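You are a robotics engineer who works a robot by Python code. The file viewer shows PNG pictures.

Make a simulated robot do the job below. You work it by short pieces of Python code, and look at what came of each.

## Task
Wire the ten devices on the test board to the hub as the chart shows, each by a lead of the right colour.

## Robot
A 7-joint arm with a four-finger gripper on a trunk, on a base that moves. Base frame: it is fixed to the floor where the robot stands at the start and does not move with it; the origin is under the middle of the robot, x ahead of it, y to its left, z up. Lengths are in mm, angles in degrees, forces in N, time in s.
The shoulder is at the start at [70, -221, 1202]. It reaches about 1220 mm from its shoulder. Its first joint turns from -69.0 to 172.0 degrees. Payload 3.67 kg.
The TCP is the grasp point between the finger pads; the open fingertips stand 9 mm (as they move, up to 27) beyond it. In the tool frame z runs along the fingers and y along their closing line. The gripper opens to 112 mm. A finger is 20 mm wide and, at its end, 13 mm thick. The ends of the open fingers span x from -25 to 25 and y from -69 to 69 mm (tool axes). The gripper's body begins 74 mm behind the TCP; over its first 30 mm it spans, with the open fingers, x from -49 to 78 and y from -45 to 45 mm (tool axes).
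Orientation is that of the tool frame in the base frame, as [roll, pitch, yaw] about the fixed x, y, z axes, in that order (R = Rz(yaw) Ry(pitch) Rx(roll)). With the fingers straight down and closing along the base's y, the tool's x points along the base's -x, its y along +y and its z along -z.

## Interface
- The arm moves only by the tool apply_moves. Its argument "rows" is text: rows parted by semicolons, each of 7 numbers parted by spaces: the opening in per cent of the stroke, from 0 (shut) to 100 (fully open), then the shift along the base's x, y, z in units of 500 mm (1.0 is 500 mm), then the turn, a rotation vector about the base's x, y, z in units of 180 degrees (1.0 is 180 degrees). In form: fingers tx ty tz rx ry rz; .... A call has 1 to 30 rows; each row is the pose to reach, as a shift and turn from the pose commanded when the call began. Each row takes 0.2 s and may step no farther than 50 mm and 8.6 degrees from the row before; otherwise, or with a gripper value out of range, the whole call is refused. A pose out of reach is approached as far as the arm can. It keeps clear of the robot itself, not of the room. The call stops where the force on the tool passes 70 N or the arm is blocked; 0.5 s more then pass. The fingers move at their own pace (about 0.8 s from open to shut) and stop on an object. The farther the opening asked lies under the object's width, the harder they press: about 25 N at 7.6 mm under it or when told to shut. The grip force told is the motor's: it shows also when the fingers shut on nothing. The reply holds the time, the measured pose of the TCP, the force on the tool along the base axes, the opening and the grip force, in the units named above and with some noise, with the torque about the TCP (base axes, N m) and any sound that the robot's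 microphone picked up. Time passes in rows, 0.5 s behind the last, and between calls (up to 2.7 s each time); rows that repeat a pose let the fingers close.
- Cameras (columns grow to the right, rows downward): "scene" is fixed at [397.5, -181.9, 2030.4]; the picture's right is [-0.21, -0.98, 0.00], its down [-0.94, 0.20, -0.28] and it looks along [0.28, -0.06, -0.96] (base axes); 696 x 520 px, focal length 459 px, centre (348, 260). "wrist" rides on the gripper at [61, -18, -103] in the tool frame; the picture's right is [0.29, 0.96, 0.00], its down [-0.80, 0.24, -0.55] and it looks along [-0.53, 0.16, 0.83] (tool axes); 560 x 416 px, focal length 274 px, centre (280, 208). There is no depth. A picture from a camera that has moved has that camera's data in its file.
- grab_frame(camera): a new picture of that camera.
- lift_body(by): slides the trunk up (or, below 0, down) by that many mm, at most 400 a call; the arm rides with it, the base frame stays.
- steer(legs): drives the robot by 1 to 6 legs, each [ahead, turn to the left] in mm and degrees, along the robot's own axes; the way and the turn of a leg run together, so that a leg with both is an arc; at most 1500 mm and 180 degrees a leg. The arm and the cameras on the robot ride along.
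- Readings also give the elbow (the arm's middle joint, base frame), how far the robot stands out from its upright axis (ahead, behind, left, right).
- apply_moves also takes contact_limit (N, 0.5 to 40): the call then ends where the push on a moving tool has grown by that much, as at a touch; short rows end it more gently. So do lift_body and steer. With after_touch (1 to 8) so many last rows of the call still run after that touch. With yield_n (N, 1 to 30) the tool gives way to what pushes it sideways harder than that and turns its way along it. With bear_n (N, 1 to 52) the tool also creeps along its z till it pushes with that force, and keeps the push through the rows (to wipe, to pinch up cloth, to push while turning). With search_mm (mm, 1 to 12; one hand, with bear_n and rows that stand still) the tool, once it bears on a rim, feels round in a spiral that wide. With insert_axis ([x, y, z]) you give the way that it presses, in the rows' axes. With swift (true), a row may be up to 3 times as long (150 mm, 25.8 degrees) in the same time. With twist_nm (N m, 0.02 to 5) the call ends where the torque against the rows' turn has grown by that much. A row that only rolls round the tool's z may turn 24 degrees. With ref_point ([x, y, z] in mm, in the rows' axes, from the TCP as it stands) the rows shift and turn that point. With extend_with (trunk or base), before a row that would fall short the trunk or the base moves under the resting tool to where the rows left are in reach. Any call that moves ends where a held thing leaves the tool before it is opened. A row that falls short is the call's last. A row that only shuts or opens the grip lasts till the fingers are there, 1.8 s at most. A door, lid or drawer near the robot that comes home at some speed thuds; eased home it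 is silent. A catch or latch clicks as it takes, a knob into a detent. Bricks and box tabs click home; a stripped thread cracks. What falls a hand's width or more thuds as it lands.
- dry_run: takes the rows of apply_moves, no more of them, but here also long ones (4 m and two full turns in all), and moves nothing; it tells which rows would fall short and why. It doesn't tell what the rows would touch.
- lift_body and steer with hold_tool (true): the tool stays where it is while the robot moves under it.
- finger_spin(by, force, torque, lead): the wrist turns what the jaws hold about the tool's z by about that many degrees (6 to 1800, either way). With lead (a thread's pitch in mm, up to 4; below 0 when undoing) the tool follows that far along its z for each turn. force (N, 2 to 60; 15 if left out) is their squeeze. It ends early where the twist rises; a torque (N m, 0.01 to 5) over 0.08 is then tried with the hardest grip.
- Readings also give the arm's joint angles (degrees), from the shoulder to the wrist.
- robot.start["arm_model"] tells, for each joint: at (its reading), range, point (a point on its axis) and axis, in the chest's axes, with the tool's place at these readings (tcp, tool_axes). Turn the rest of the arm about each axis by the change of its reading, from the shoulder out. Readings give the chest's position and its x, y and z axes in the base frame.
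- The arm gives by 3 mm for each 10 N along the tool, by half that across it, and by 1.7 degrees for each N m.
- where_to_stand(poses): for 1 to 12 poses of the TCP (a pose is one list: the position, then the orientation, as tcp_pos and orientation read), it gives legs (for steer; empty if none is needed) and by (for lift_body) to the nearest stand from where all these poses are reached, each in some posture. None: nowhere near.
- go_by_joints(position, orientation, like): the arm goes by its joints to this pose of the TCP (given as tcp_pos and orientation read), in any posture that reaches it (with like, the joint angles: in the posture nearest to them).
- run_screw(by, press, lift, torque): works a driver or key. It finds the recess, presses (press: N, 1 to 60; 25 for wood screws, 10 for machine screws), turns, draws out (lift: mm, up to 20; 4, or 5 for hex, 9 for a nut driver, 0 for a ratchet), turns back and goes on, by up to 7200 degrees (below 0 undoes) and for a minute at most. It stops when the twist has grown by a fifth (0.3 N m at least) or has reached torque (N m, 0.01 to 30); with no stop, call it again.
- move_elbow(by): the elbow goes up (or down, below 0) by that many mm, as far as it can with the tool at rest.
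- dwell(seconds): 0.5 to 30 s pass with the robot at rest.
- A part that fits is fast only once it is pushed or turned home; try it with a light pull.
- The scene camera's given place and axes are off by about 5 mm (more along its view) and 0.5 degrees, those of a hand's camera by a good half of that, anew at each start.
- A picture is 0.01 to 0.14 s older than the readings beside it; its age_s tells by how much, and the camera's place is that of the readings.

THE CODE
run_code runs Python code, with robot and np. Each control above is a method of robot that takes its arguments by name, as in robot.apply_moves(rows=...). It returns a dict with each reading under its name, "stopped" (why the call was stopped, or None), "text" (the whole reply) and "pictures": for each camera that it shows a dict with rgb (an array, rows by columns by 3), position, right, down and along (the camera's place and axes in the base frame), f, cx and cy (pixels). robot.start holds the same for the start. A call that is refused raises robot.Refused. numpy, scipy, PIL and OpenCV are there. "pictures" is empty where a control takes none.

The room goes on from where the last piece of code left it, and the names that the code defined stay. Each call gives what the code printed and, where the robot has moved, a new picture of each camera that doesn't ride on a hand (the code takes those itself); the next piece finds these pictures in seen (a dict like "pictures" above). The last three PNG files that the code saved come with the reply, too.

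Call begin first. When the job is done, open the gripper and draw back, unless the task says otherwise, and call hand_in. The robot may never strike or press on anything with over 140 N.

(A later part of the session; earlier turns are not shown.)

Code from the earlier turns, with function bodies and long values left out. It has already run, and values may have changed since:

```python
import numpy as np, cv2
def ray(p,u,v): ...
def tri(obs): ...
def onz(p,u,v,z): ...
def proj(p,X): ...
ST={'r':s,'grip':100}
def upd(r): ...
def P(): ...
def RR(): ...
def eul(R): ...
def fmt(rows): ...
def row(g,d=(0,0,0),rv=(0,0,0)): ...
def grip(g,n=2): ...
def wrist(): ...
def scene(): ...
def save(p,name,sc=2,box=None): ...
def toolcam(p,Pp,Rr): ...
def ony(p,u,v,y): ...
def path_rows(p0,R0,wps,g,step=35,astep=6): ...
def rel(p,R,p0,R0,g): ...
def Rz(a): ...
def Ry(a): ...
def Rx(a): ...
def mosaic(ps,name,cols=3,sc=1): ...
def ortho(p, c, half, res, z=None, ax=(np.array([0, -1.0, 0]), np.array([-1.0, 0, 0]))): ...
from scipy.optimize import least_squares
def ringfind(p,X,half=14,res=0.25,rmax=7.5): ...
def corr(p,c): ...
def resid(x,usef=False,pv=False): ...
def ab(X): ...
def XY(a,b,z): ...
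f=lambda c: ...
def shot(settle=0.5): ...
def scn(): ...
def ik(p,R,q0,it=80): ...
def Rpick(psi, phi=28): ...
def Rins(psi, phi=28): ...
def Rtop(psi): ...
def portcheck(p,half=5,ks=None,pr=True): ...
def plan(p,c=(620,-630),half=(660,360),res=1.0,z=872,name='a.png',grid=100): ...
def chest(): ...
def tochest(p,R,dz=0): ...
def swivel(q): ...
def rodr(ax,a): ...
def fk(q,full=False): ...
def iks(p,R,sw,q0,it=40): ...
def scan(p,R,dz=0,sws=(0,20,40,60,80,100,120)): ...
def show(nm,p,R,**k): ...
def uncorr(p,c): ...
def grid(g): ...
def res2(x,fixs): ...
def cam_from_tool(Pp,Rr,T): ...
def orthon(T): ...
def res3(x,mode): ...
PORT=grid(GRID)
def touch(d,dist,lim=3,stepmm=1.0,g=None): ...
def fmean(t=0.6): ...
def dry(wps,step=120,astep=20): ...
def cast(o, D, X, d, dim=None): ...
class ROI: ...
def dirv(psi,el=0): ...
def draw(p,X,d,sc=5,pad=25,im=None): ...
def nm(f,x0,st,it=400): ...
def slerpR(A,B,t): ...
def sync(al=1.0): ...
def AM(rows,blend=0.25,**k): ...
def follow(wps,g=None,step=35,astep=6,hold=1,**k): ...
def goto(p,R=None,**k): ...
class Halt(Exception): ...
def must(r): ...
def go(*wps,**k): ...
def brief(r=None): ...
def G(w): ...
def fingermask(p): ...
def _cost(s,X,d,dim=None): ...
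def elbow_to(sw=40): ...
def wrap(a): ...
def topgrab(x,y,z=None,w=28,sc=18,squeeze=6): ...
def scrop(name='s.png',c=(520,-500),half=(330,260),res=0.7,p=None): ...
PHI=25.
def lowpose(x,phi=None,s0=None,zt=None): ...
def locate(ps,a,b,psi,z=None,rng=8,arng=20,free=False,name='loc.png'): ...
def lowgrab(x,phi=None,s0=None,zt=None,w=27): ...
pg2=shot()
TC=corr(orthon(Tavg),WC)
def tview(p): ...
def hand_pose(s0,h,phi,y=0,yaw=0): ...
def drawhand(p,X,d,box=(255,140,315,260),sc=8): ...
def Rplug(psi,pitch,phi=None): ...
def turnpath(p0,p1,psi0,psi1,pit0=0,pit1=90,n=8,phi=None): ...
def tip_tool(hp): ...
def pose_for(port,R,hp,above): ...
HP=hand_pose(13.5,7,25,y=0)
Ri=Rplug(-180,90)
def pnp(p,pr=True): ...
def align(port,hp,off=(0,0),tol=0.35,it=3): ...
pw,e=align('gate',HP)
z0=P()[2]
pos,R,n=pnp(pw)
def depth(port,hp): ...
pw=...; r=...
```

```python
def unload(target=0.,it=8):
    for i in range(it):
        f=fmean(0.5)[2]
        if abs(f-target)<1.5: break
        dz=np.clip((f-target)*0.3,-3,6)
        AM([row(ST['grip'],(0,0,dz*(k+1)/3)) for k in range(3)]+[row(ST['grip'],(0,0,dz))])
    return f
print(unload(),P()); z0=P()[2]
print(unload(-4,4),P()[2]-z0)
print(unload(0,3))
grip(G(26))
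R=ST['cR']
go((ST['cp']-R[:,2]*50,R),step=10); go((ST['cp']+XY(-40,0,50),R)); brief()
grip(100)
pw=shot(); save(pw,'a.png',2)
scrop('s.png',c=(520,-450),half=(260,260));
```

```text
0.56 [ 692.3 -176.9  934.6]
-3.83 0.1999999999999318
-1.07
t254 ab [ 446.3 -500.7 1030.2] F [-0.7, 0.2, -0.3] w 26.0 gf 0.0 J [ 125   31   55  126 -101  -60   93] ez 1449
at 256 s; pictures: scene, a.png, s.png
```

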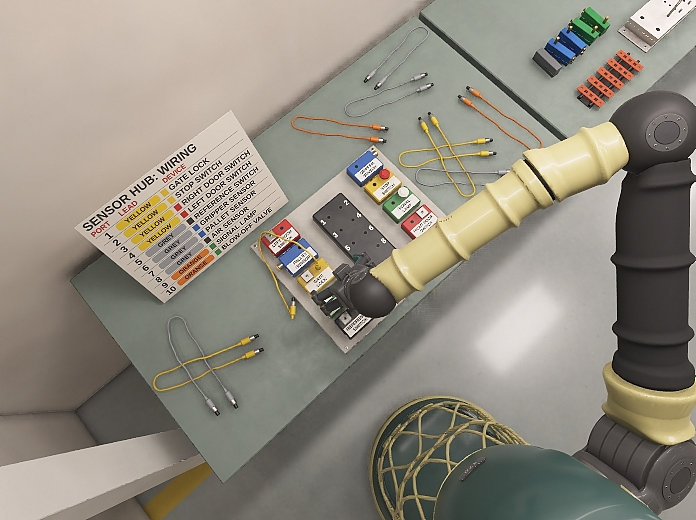

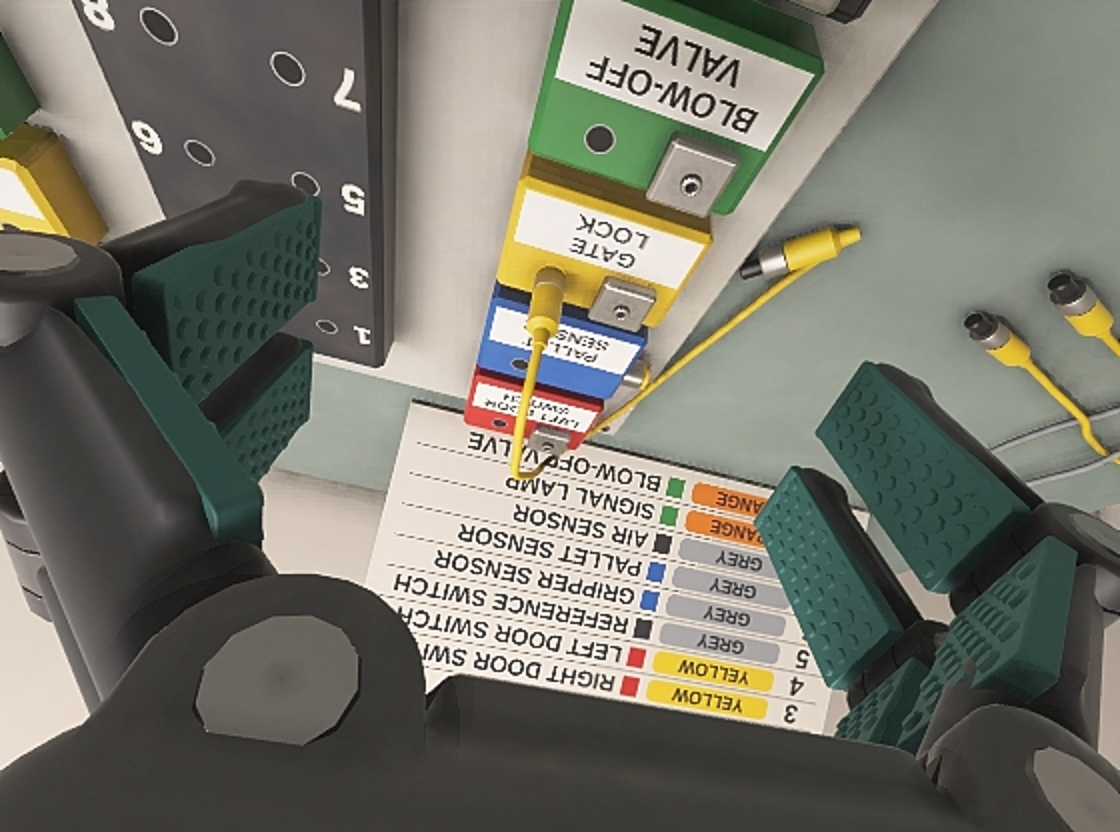

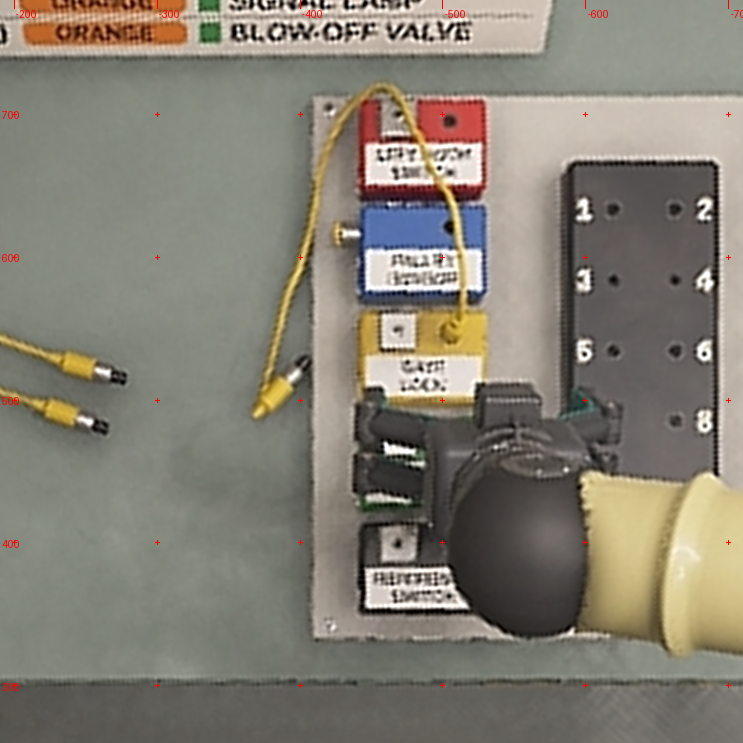

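```python
xb=locate(pw,493,-377,-40,name='a.png')
def to_pick(x,psi_from,h=75,w=60,pit_from=90,via=None):
    pl,Rl=lowpose(x)
    p0=ST['cp'].copy(); p0[2]=max(p0[2],1060)
    p1=pl+[0,0,170]
    wps=[(p0,ST['cR'])]
    for t in np.linspace(0,1,9)[1:]:
        wps.append((p0+(p1-p0)*t,Rplug(psi_from+(x[2]-psi_from)*t,pit_from*min(1,(1-t)*1.4))))
    go(*wps,g=G(w),step=30)
    go((pl+[0,0,h],Rl)); brief()
go((XY(430,-420,1080),ST['cR']),g=G(60))
to_pick(xb,-180,h=55)
pw2=shot(); xb2=locate(pw2,*xb,rng=4,arng=5,name='b.png'); save(pw2,'c.png',2)
```

```text
plug a,b,psi [ 495.7 -371.   -42.5] z 867.3 el 0 cost 0.34
t265 ab [ 495.1 -371.5  949.9] F [-0.4, 0.9, 0.5] w 60.4 gf 0.1 J [ 118  -12   45  106 -107  -93  -26] ez 1413 
plug a,b,psi [ 494.6 -374.9  -42.4] z 867.3 el 0 cost 0.31
at 266 s; pictures: scene, a.png, b.png, c.png
```

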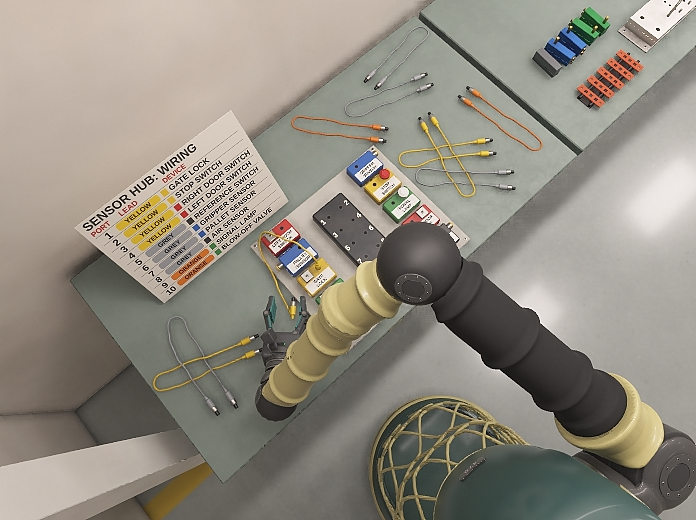

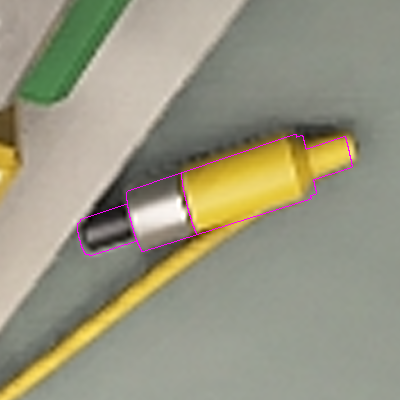

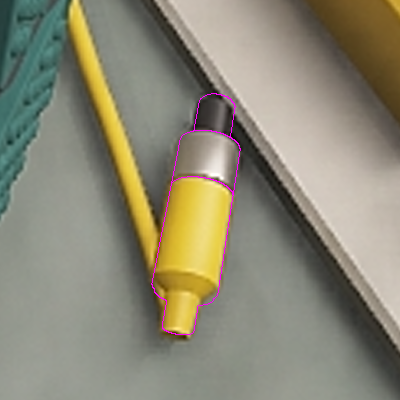

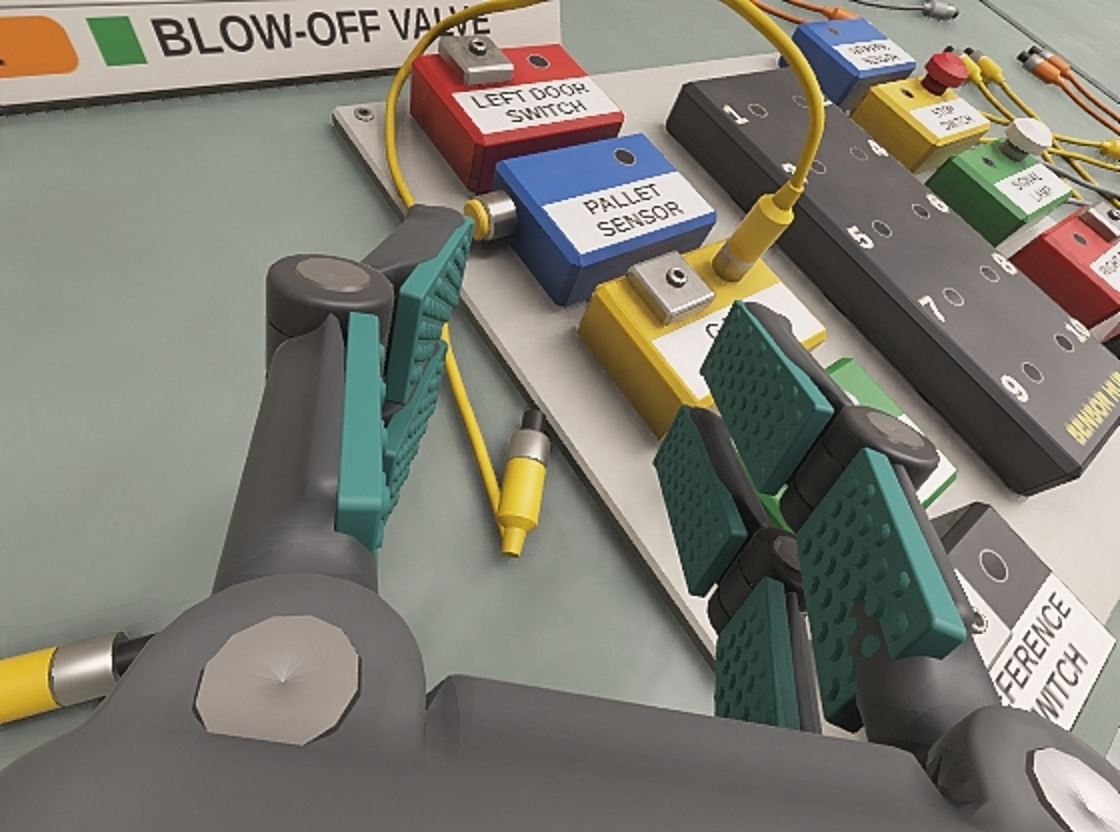

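```python
def refined(p):
    pos,R,n=pnp(p); q=dict(p); q.update(cam_from_tool(pos,R,TC)); q['n']=n; q['Pt']=pos; q['Rt']=R; return q
q1,q2=refined(pw),refined(pw2)
xf=locate([q1,q2],*xb2,z=870,rng=0,free=True,name='a.png')
for z in (867,869,871,873):
    locate(q1,*xb2,z=z,rng=4,arng=5,name=None);locate(q2,*xb2,z=z,rng=0,name=None)
```

```text
pnp [1, 6, 7, 8, 'blow', 'pal', 'left'] c [-0.15  0.4   0.35  0.05 -0.03 -0.05] res 0.11 vs reading [0.75 0.7  0.26]
pnp [1, 5, 8, 9, 10, 'ref', 'pal', 'left', 'rdoor', 'lamp', 'stop', 'grip'] c [ 0.05  0.45  0.84  0.06  0.09 -0.03] res 0.36 vs reading [ 1.54 -1.16  0.76]
plug a,b,psi [ 493.5 -373.8  -41.9] z 870.8 el 0.6 cost 0.34
plug a,b,psi [ 496.2 -371.2  -42.5] z 867.0 el 0 cost 0.34
plug a,b,psi [ 494.4 -375.3  -42.5] z 867.0 el 0 cost 0.31
plug a,b,psi [ 494.8 -372.6  -41.9] z 869.0 el 0 cost 0.34
plug a,b,psi [ 493.9 -374.5  -42.7] z 869.0 el 0 cost 0.32
plug a,b,psi [ 493.6 -373.6  -42.9] z 871.0 el 0 cost 0.35
plug a,b,psi [ 493.3 -373.5  -42.6] z 871.0 el 0 cost 0.33
plug a,b,psi [ 492.  -374.9  -42.4] z 873.0 el 0 cost 0.35
plug a,b,psi [ 493.2 -372.8  -42.3] z 873.0 el 0 cost 0.35
at 266 s; pictures: a.png
```

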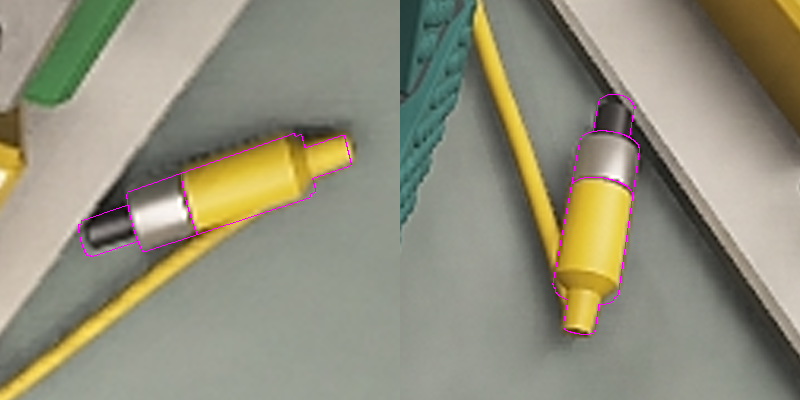

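```python
ZT=862.6; ZP=869.9; ZF=24.2; XF=24.; S0_=11.
def lowpose(x,phi=None,s0=None,zt=None):
    phi=phi or PHI; s0=S0_ if s0 is None else s0; zt=ZT if zt is None else zt
    R=Rpick(x[2],phi); C=XY(x[0],x[1],zt)+s0*dirv(x[2])
    return C+XF*R[:,0]-ZF*R[:,2],R
def tshot():
    p=shot(); sync(0.7); q=dict(p); q.update(cam_from_tool(ST['cp'],slerpR(ST['cR'],RR(),0.5),TC)); return q
def lowgrab(x,phi=None,s0=None,zt=None,w=27):
    pl,Rl=lowpose(x,phi,s0,zt)
    if ST['grip']!=G(w): grip(G(w))
    go((pl+[0,0,30],Rl),blend=0); must(goto(pl+[0,0,5],step=6,contact_limit=4,blend=0))
    r=touch((0,0,-1),9,lim=2.5,stepmm=0.7); zc=P()[2]; print('touch',round(zc-pl[2],1), (r['stopped'] or 'NO TOUCH')[:20],'pos err',ab(P()-pl))
    r=grip(0,3); brief()
    return r
xb2=locate(tshot(),*xb2,rng=0,name='a.png')
lowgrab(xb2,w=34)
pg=shot()
go((ST['cp']+[0,0,50],ST['cR']),step=15); brief()
pg3=shot()
mosaic([drawhand(pg2,None,None),drawhand(pg,None,None),drawhand(pg3,None,None)],'b.png',3,1)
```

```text
plug a,b,psi [ 492.  -372.4  -42.2] z 869.9 el 0 cost 0.33
touch -1.0 stopped in row 9: th pos err [ 0.01  0.29 -0.98]
t273 ab [ 491.7 -371.5  893.4] F [1.2, 0.5, 1.0] w 14.2 gf 24.6 J [ 113  -14   42  104 -110  -93  -23] ez 1372 
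t275 ab [ 491.9 -369.7  945. ] F [0.3, -0.5, -0.6] w 14.7 gf 24.8 J [ 118  -12   45  106 -107  -93  -26] ez 1412
at 276 s; pictures: scene, a.png, b.png
```

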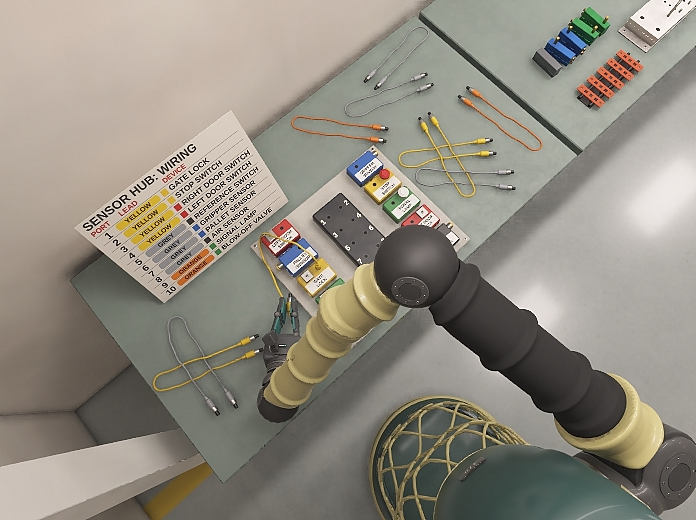

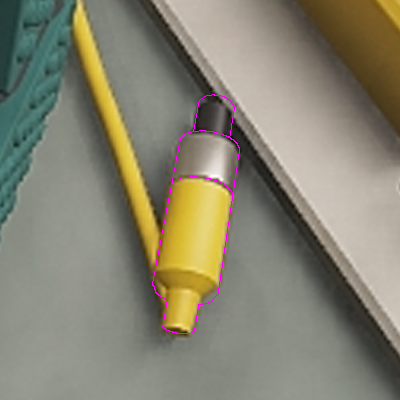

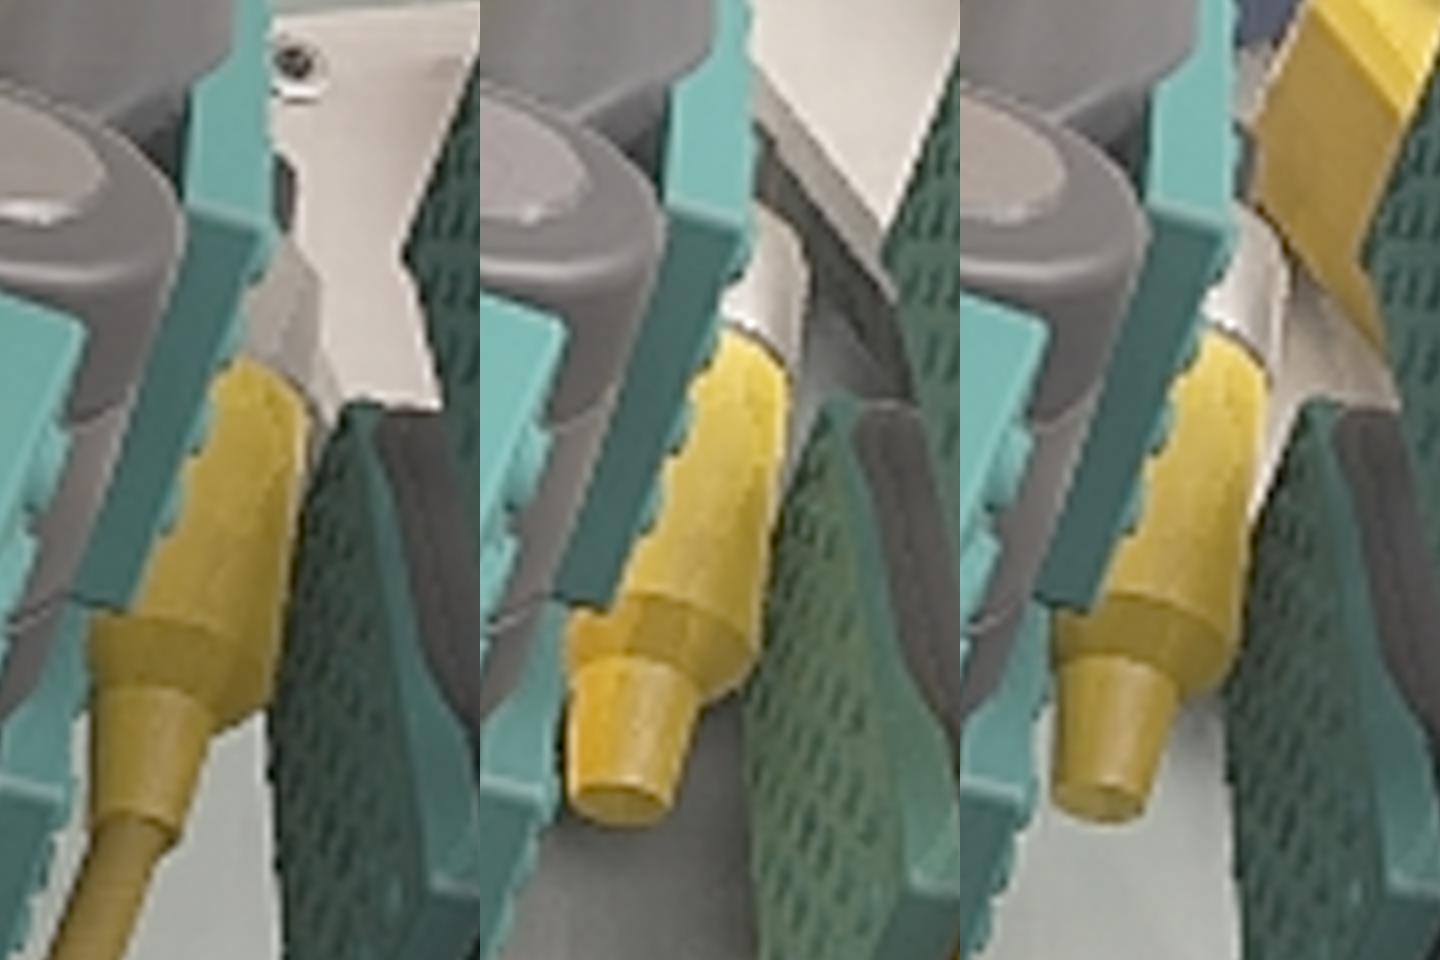

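```python
HP=hand_pose(12.5,6.7,25,y=0)
ph=pose_for(1,Ri,HP,70)
p0=XY(500,-400,1060); p1=XY(560,-612,1080)
go((p0,ST['cR']),*turnpath(p0,p1,xb2[2],-180),(ph,Ri),step=20,astep=5); brief()
go((pose_for(1,Ri,HP,12),Ri),step=10); brief()
pw=shot(); pnp(pw); save(pw,'a.png',2)
scrop('s.png',c=(560,-550),half=(260,260));
```

```text
t286 ab [ 593.5 -612.1 1021.1] F [-0.3, 0.8, -0.1] w 14.5 gf 24.7 J [121  37  52 108 -96 -54  69] ez 1406 
t289 ab [ 593.1 -613.   963.6] F [-0.7, 0.4, 0.2] w 14.5 gf 24.9 J [ 117   36   50  108 -102  -51   73] ez 1382 
pnp [2, 3, 4, 'pal', 'grip'] c [-0.5   0.85  0.18 -0.06 -0.05 -0.04] res 0.06 vs reading [ 0.52 -0.21  0.09]
at 289 s; pictures: scene, a.png, s.png
```

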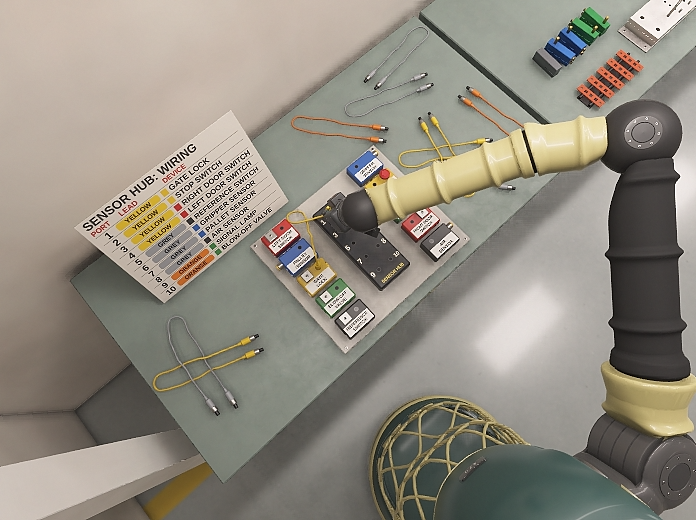

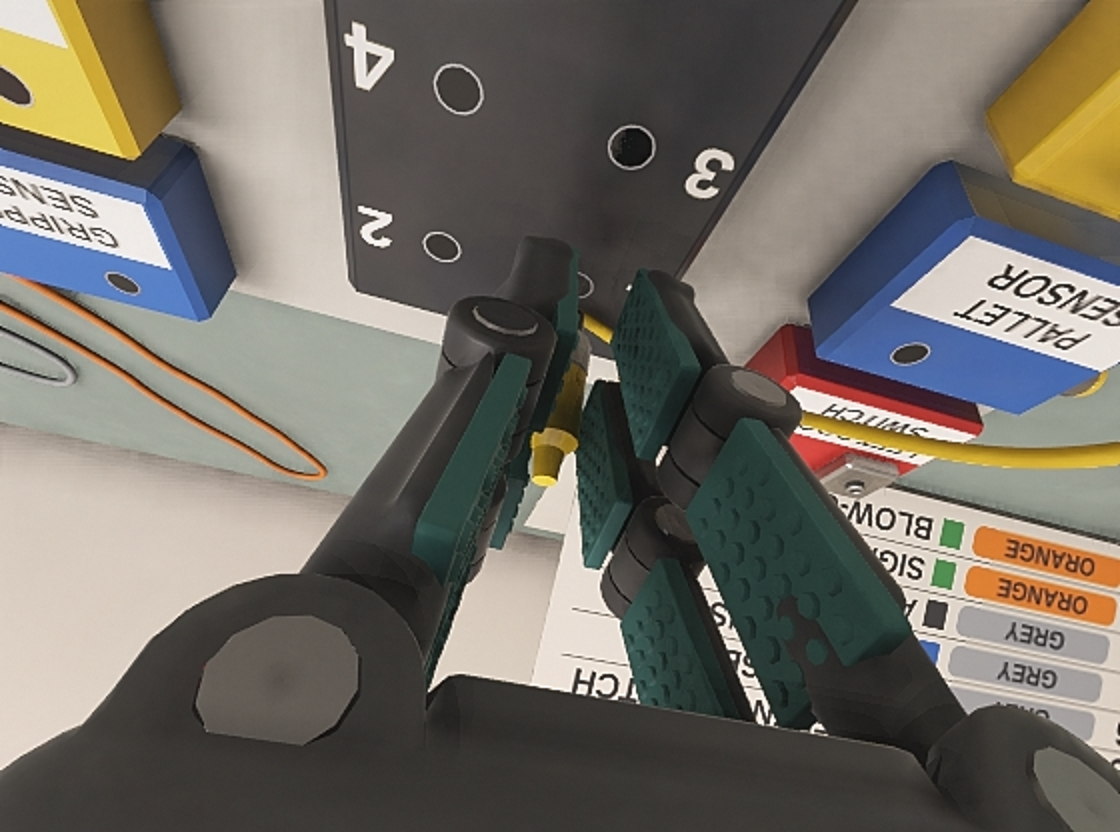

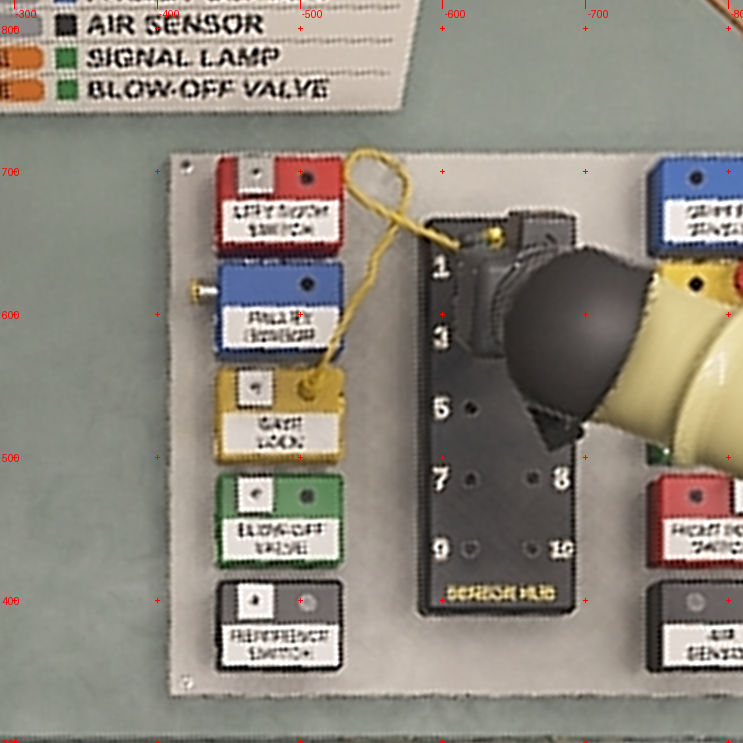

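```python
LOG=[]
def tiperr(port,hp,pr=False):
    p=shot(); pos,R,n=pnp(p,pr=pr)
    return pos+R@tip_tool(hp)-PORT[port],n,p
def approach(port,hp,off=(0,0)):
    o=XY(off[0],off[1],0); g=ST['grip']
    e,n,p=tiperr(port,hp,True); e=e-o; print('hover err',ab(e),n)
    d=np.array([-e[0],-e[1],-(e[2]-5)])
    must(AM([row(g,d*(k+1)/4) for k in range(4)]+[row(g,d)],blend=0,contact_limit=3))
    e,n,p=tiperr(port,hp); e=e-o; print('low err',ab(e),n)
    c=np.array([-e[0],-e[1],0])*0.8
    r=AM([row(g,c*min(1,(k+1)/3)+np.array([0,0,-0.7*(k+1)])) for k in range(20)],contact_limit=3,blend=0)
    e,n,p=tiperr(port,hp); print('touch at',ab(e),n,'F',fmean(),'stopped' if r['stopped'] else 'free')
    ST['pw']=p
    return e
def push(port,hp,first=9,fmax=24):
    g=ST['grip']; snapped=False
    r=AM([row(g,(0,0,-first*(k+1)/9)) for k in range(9)]+[row(g,(0,0,-first))],contact_limit=20,blend=0)
    for i in range(10):
        snapped='snap' in r['text']
        print('  push F',r['force'],'z',r['tcp_pos'][2],r['stopped'] and 'stop')
        if snapped or r['force'][2]>fmax: break
        r=AM([row(g,(0,0,-0.6*(k+1))) for k in range(3)],blend=0)
    e,n,p=tiperr(port,hp); print('snapped' if snapped else 'NO SNAP','tip',ab(e),n); ST['pw']=p
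    LOG.append((port,snapped,ab(e)))
    return snapped
e=approach(1,HP,off=(-0.4,0))
if e[2]<-2.5: push(1,HP)
mosaic([drawhand(pg3,None,None),drawhand(ST['pw'],None,None)],'a.png',2,1)
```

```text
pnp [2, 3, 4, 'pal', 'grip'] c [-0.42  0.84  0.23 -0.06 -0.05 -0.04] res 0.07 vs reading [ 0.63 -0.15  0.08]
hover err [ 0.78 -0.45 12.59] 5
low err [-0.44  0.1   5.36] 5
touch at [ 0.31  0.14 -1.82] 5 F [-0.25  0.77  0.64] stopped
at 296 s; pictures: scene, a.png
```

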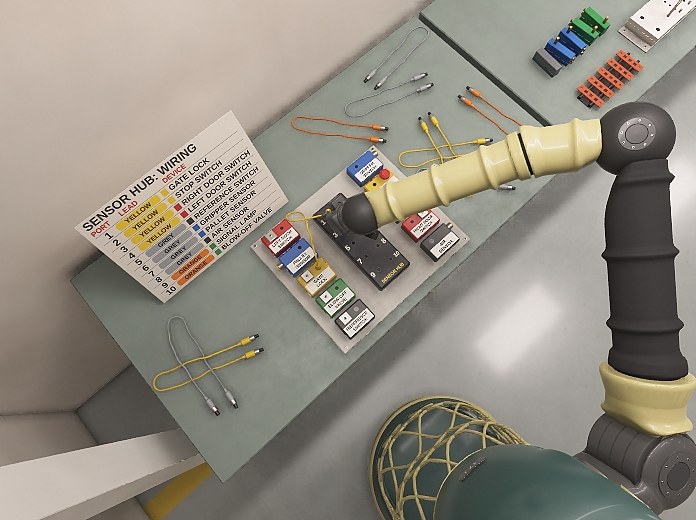

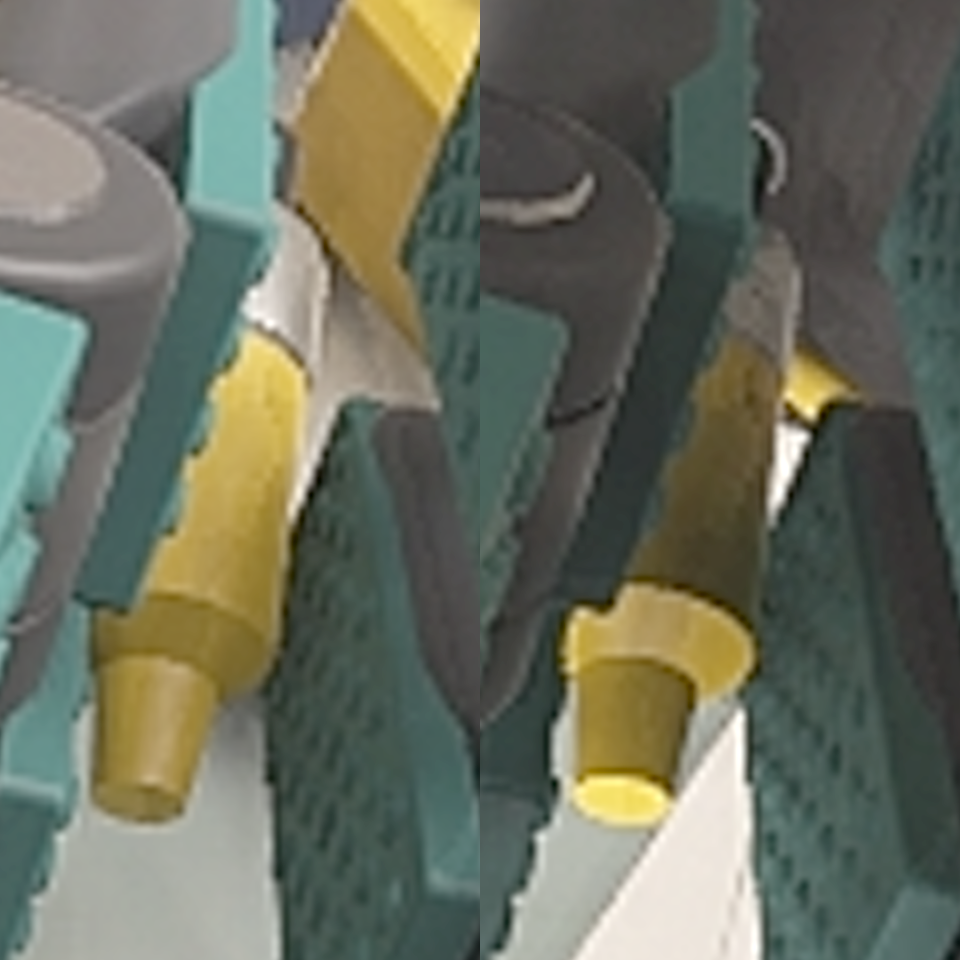

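```python
pt=ST['pw']
AM([row(0,(0,0,k+1)) for k in range(4)]+[row(0,(0,0,4))],blend=0)
e,n,pl_=tiperr(1,HP);print(ab(e))
bx=(274,146,304,196)
mosaic([drawhand(p,None,None,bx,14) for p in (pg3,pw,pt,pl_)],'a.png',4,1)
bx=(260,200,300,250)
mosaic([drawhand(p,None,None,bx,11) for p in (pg3,pw,pt,pl_)],'b.png',4,1)
```

```text
[0.33 0.14 2.75]
at 297 s; pictures: scene, a.png, b.png
```

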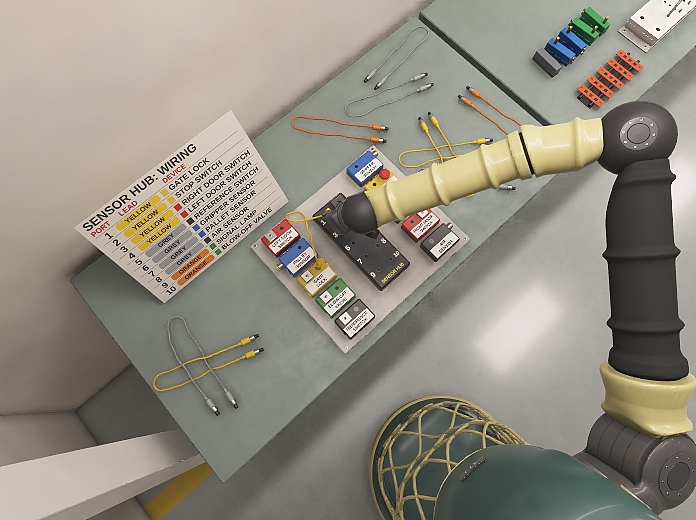

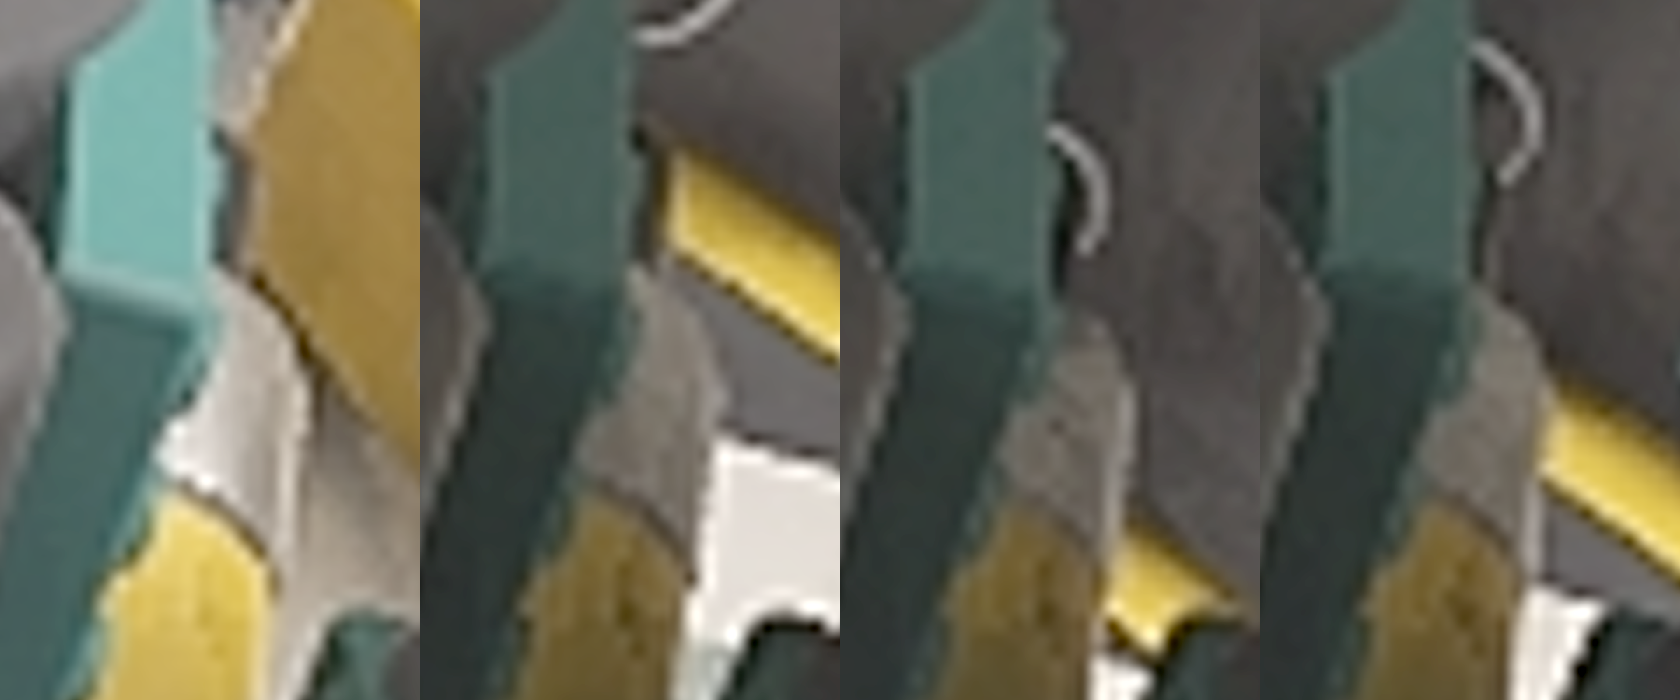

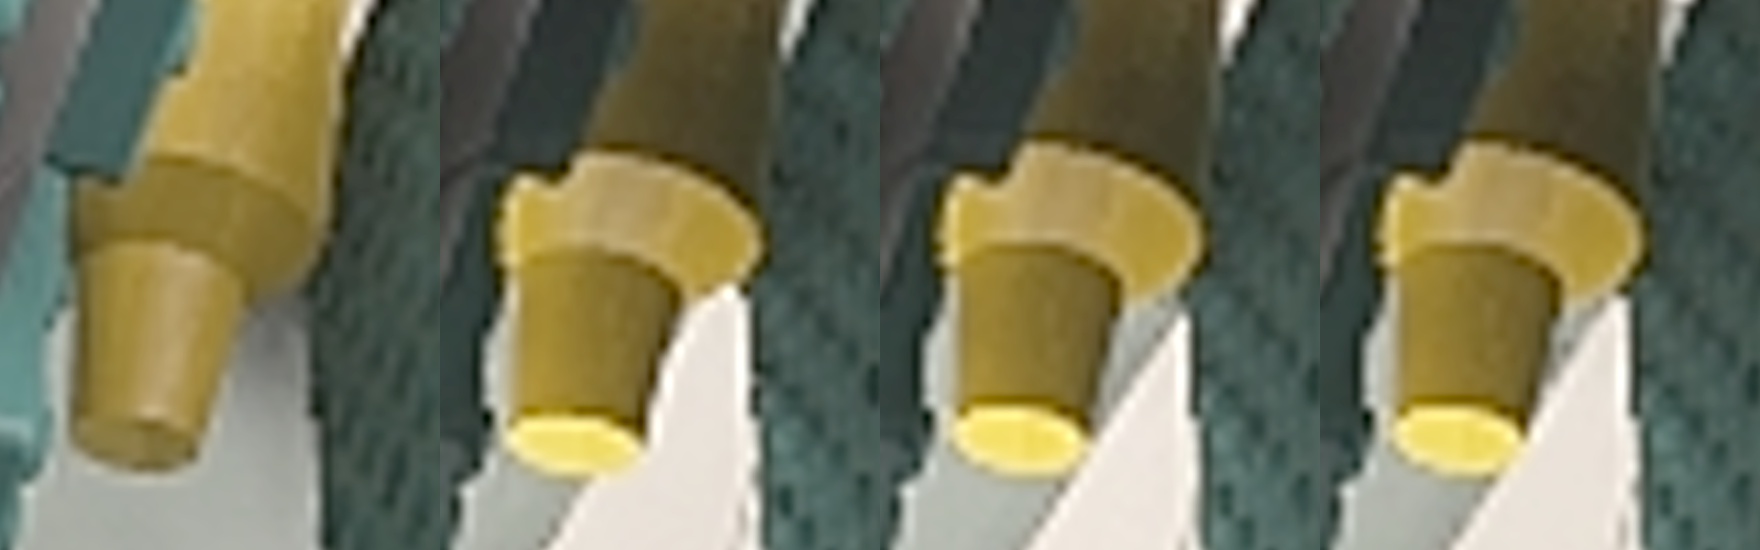

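```python
def zoomhand(p,box=(278,146,302,180),sc=20,lo=10,hi=120,hp=None,ring=None):
    q=tview(p)
    U,Vv=np.meshgrid(np.arange(box[0],box[2],1/sc),np.arange(box[1],box[3],1/sc))
    I=cv2.remap(q['rgb'],(U-.5).astype(np.float32),(Vv-.5).astype(np.float32),cv2.INTER_CUBIC)
    I=np.clip((I.astype(float)-lo)/(hi-lo)*255,0,255).astype(np.uint8)
    if hp is not None:
        D=q['along']+((U-q['cx'])/q['f'])[...,None]*q['right']+((Vv-q['cy'])/q['f'])[...,None]*q['down']
        lab=cast(np.array(q['position']),D,*hp); e=(lab!=np.roll(lab,1,0))|(lab!=np.roll(lab,1,1)); I[e]=(255,0,255)
    if ring is not None:
        qq=refined(p)
        for rad,col in((5,(0,255,0)),(4.2,(0,255,255))):
            t=np.linspace(0,2*np.pi,90); uv=(proj(qq,PORT[ring]+rad*np.c_[np.cos(t),np.sin(t),0*t])-box[:2])*sc
            for u in uv: cv2.circle(I,(int(u[0]),int(u[1])),1,col,-1)
    return I
mosaic([zoomhand(pw,hp=HP),zoomhand(pt),zoomhand(pt,hp=HP,ring=1),zoomhand(pl_)],'a.png',4,1)
```

```text
pnp [2, 3, 4, 'pal', 'grip'] c [-0.33  0.06 -0.36  0.03 -0.07 -0.01] res 0.04 vs reading [1.31 0.46 0.1 ]
at 297 s; pictures: a.png
```

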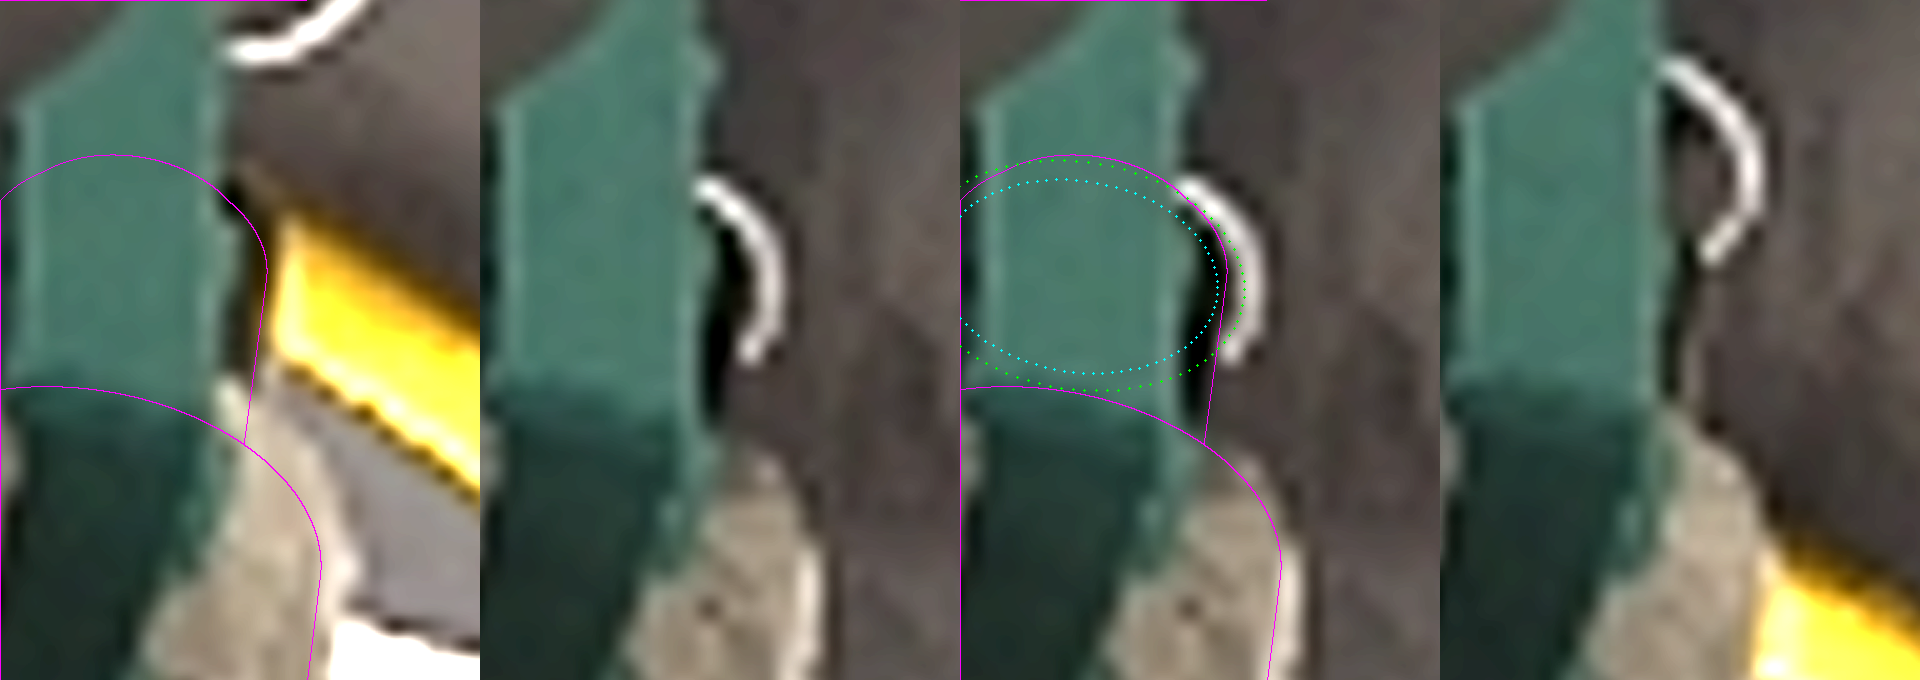

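```python
r=AM([row(0,(0,0,-0.7*(k+1))) for k in range(10)],contact_limit=3,blend=0)
e,n,p=tiperr(1,HP);print(ab(e),fmean(),r['stopped'] is not None)
d=XY(1.8,0,-1.0)
r=AM([row(0,d*(k+1)/4) for k in range(4)]+[row(0,d)],blend=0)
e,n,p1_=tiperr(1,HP);print(ab(e),fmean())
r=AM([row(0,(0,0,-0.7*(k+1))) for k in range(10)],contact_limit=3,blend=0)
e,n,p2_=tiperr(1,HP);print(ab(e),fmean(),r['stopped'] is not None)
bx=(274,146,304,196)
mosaic([drawhand(p,None,None,bx,14) for p in (pw,p,p1_,p2_)],'a.png',4,1)
```

```text
[ 0.37  0.17 -2.82] [-0.09  0.69  0.84] True
[ 1.54  0.07 -2.72] [-1.84 -1.06  0.82]
[ 2.04  0.1  -3.58] [-0.41  0.1   0.38] True
at 305 s; pictures: scene, a.png
```

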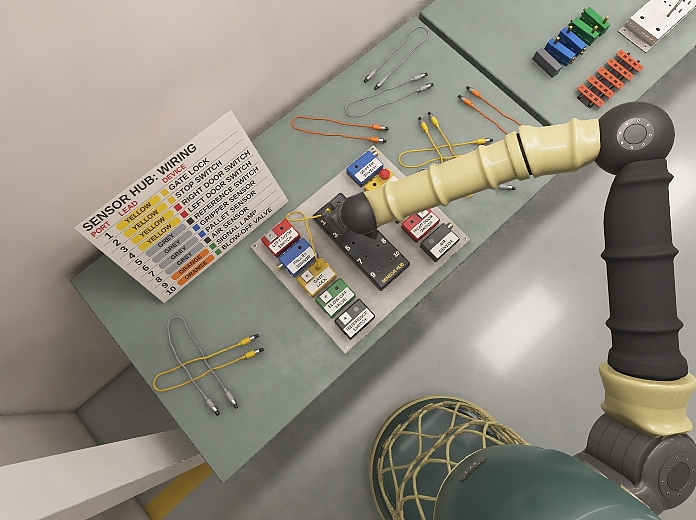

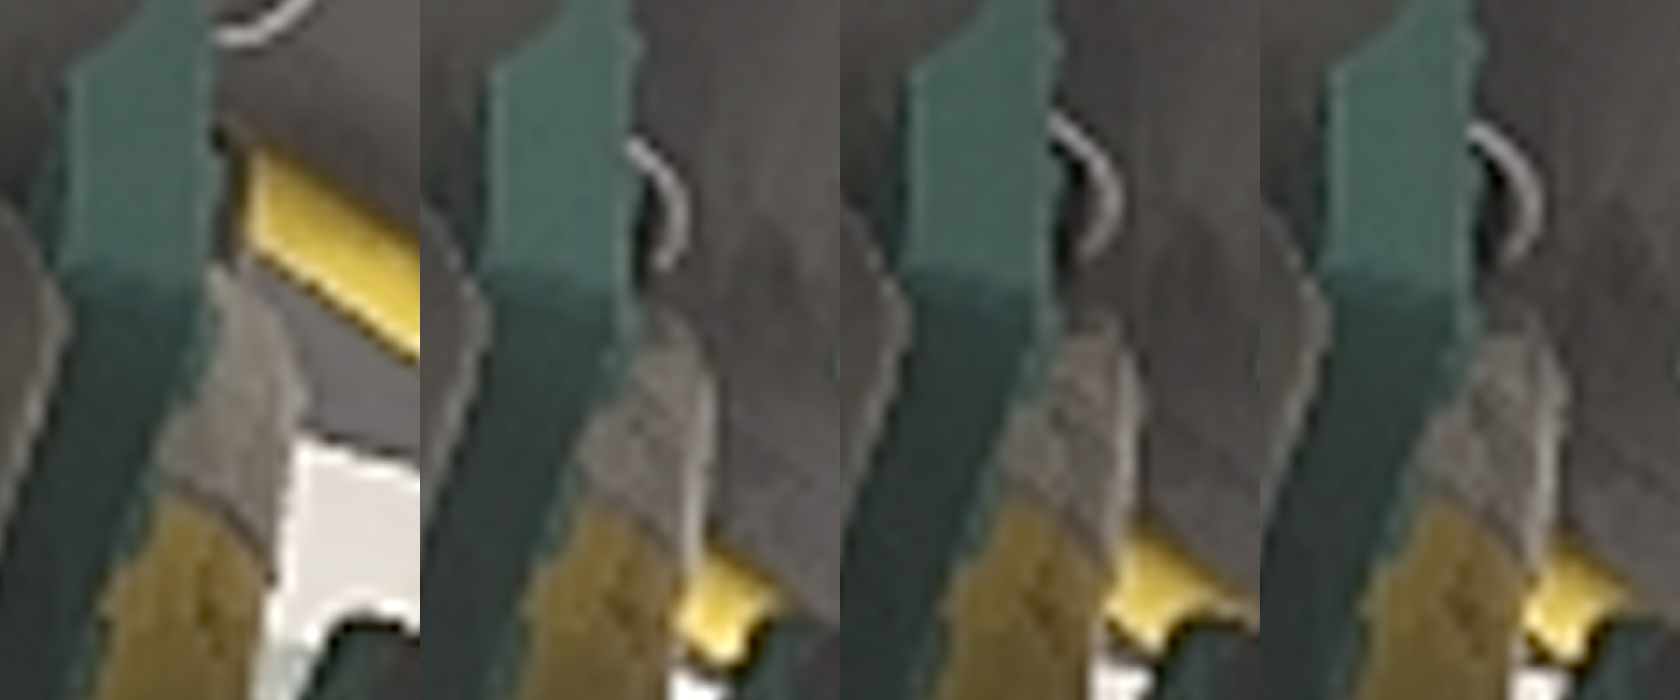

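```python
ims=[]
for i in range(10):
    r=AM([row(0,(0,0,-0.67*(k+1))) for k in range(3)]+[row(0,(0,0,-2))]*2,blend=0)
    d,n,p=depth(1,HP); ims.append(p)
    print(i,'F',ab(np.array(r['mean force'])),'z',r['tcp_pos'][2],'tip',d,n,r['stopped'])
    if r['stopped'] or r['force'][2]>20 or 'snap' in r['text']: break
mosaic([drawhand(p,None,None,sc=6) for p in (pw,ims[1],ims[len(ims)//2],ims[-1])],'a.png',4,1)
```

```text
0 F [-1.58 -0.69  4.23] z 947.4 tip [ 2.23  0.13 -4.02] 5 None
1 F [-0.17  0.03  4.21] z 946.9 tip [ 2.22  0.08 -5.43] 5 None
2 F [-0.71 -0.73  7.19] z 945.5 tip [ 2.4   0.13 -6.45] 5 None
3 F [-1.35 -0.58  8.83] z 944.5 tip [ 2.95  0.16 -7.08] 5 None
4 F [-1.2  -1.68 10.69] z 943.4 tip [ 3.4   0.3  -7.76] 5 None
5 F [ 0.96 -1.88 10.91] z 941.5 tip [  3.33   0.36 -10.08] 4 None
  >> heard: snap
6 F [-0.9  -1.54 10.19] z 939.0 tip [  3.27   0.34 -11.96] 4 None
at 313 s; pictures: scene, a.png
```

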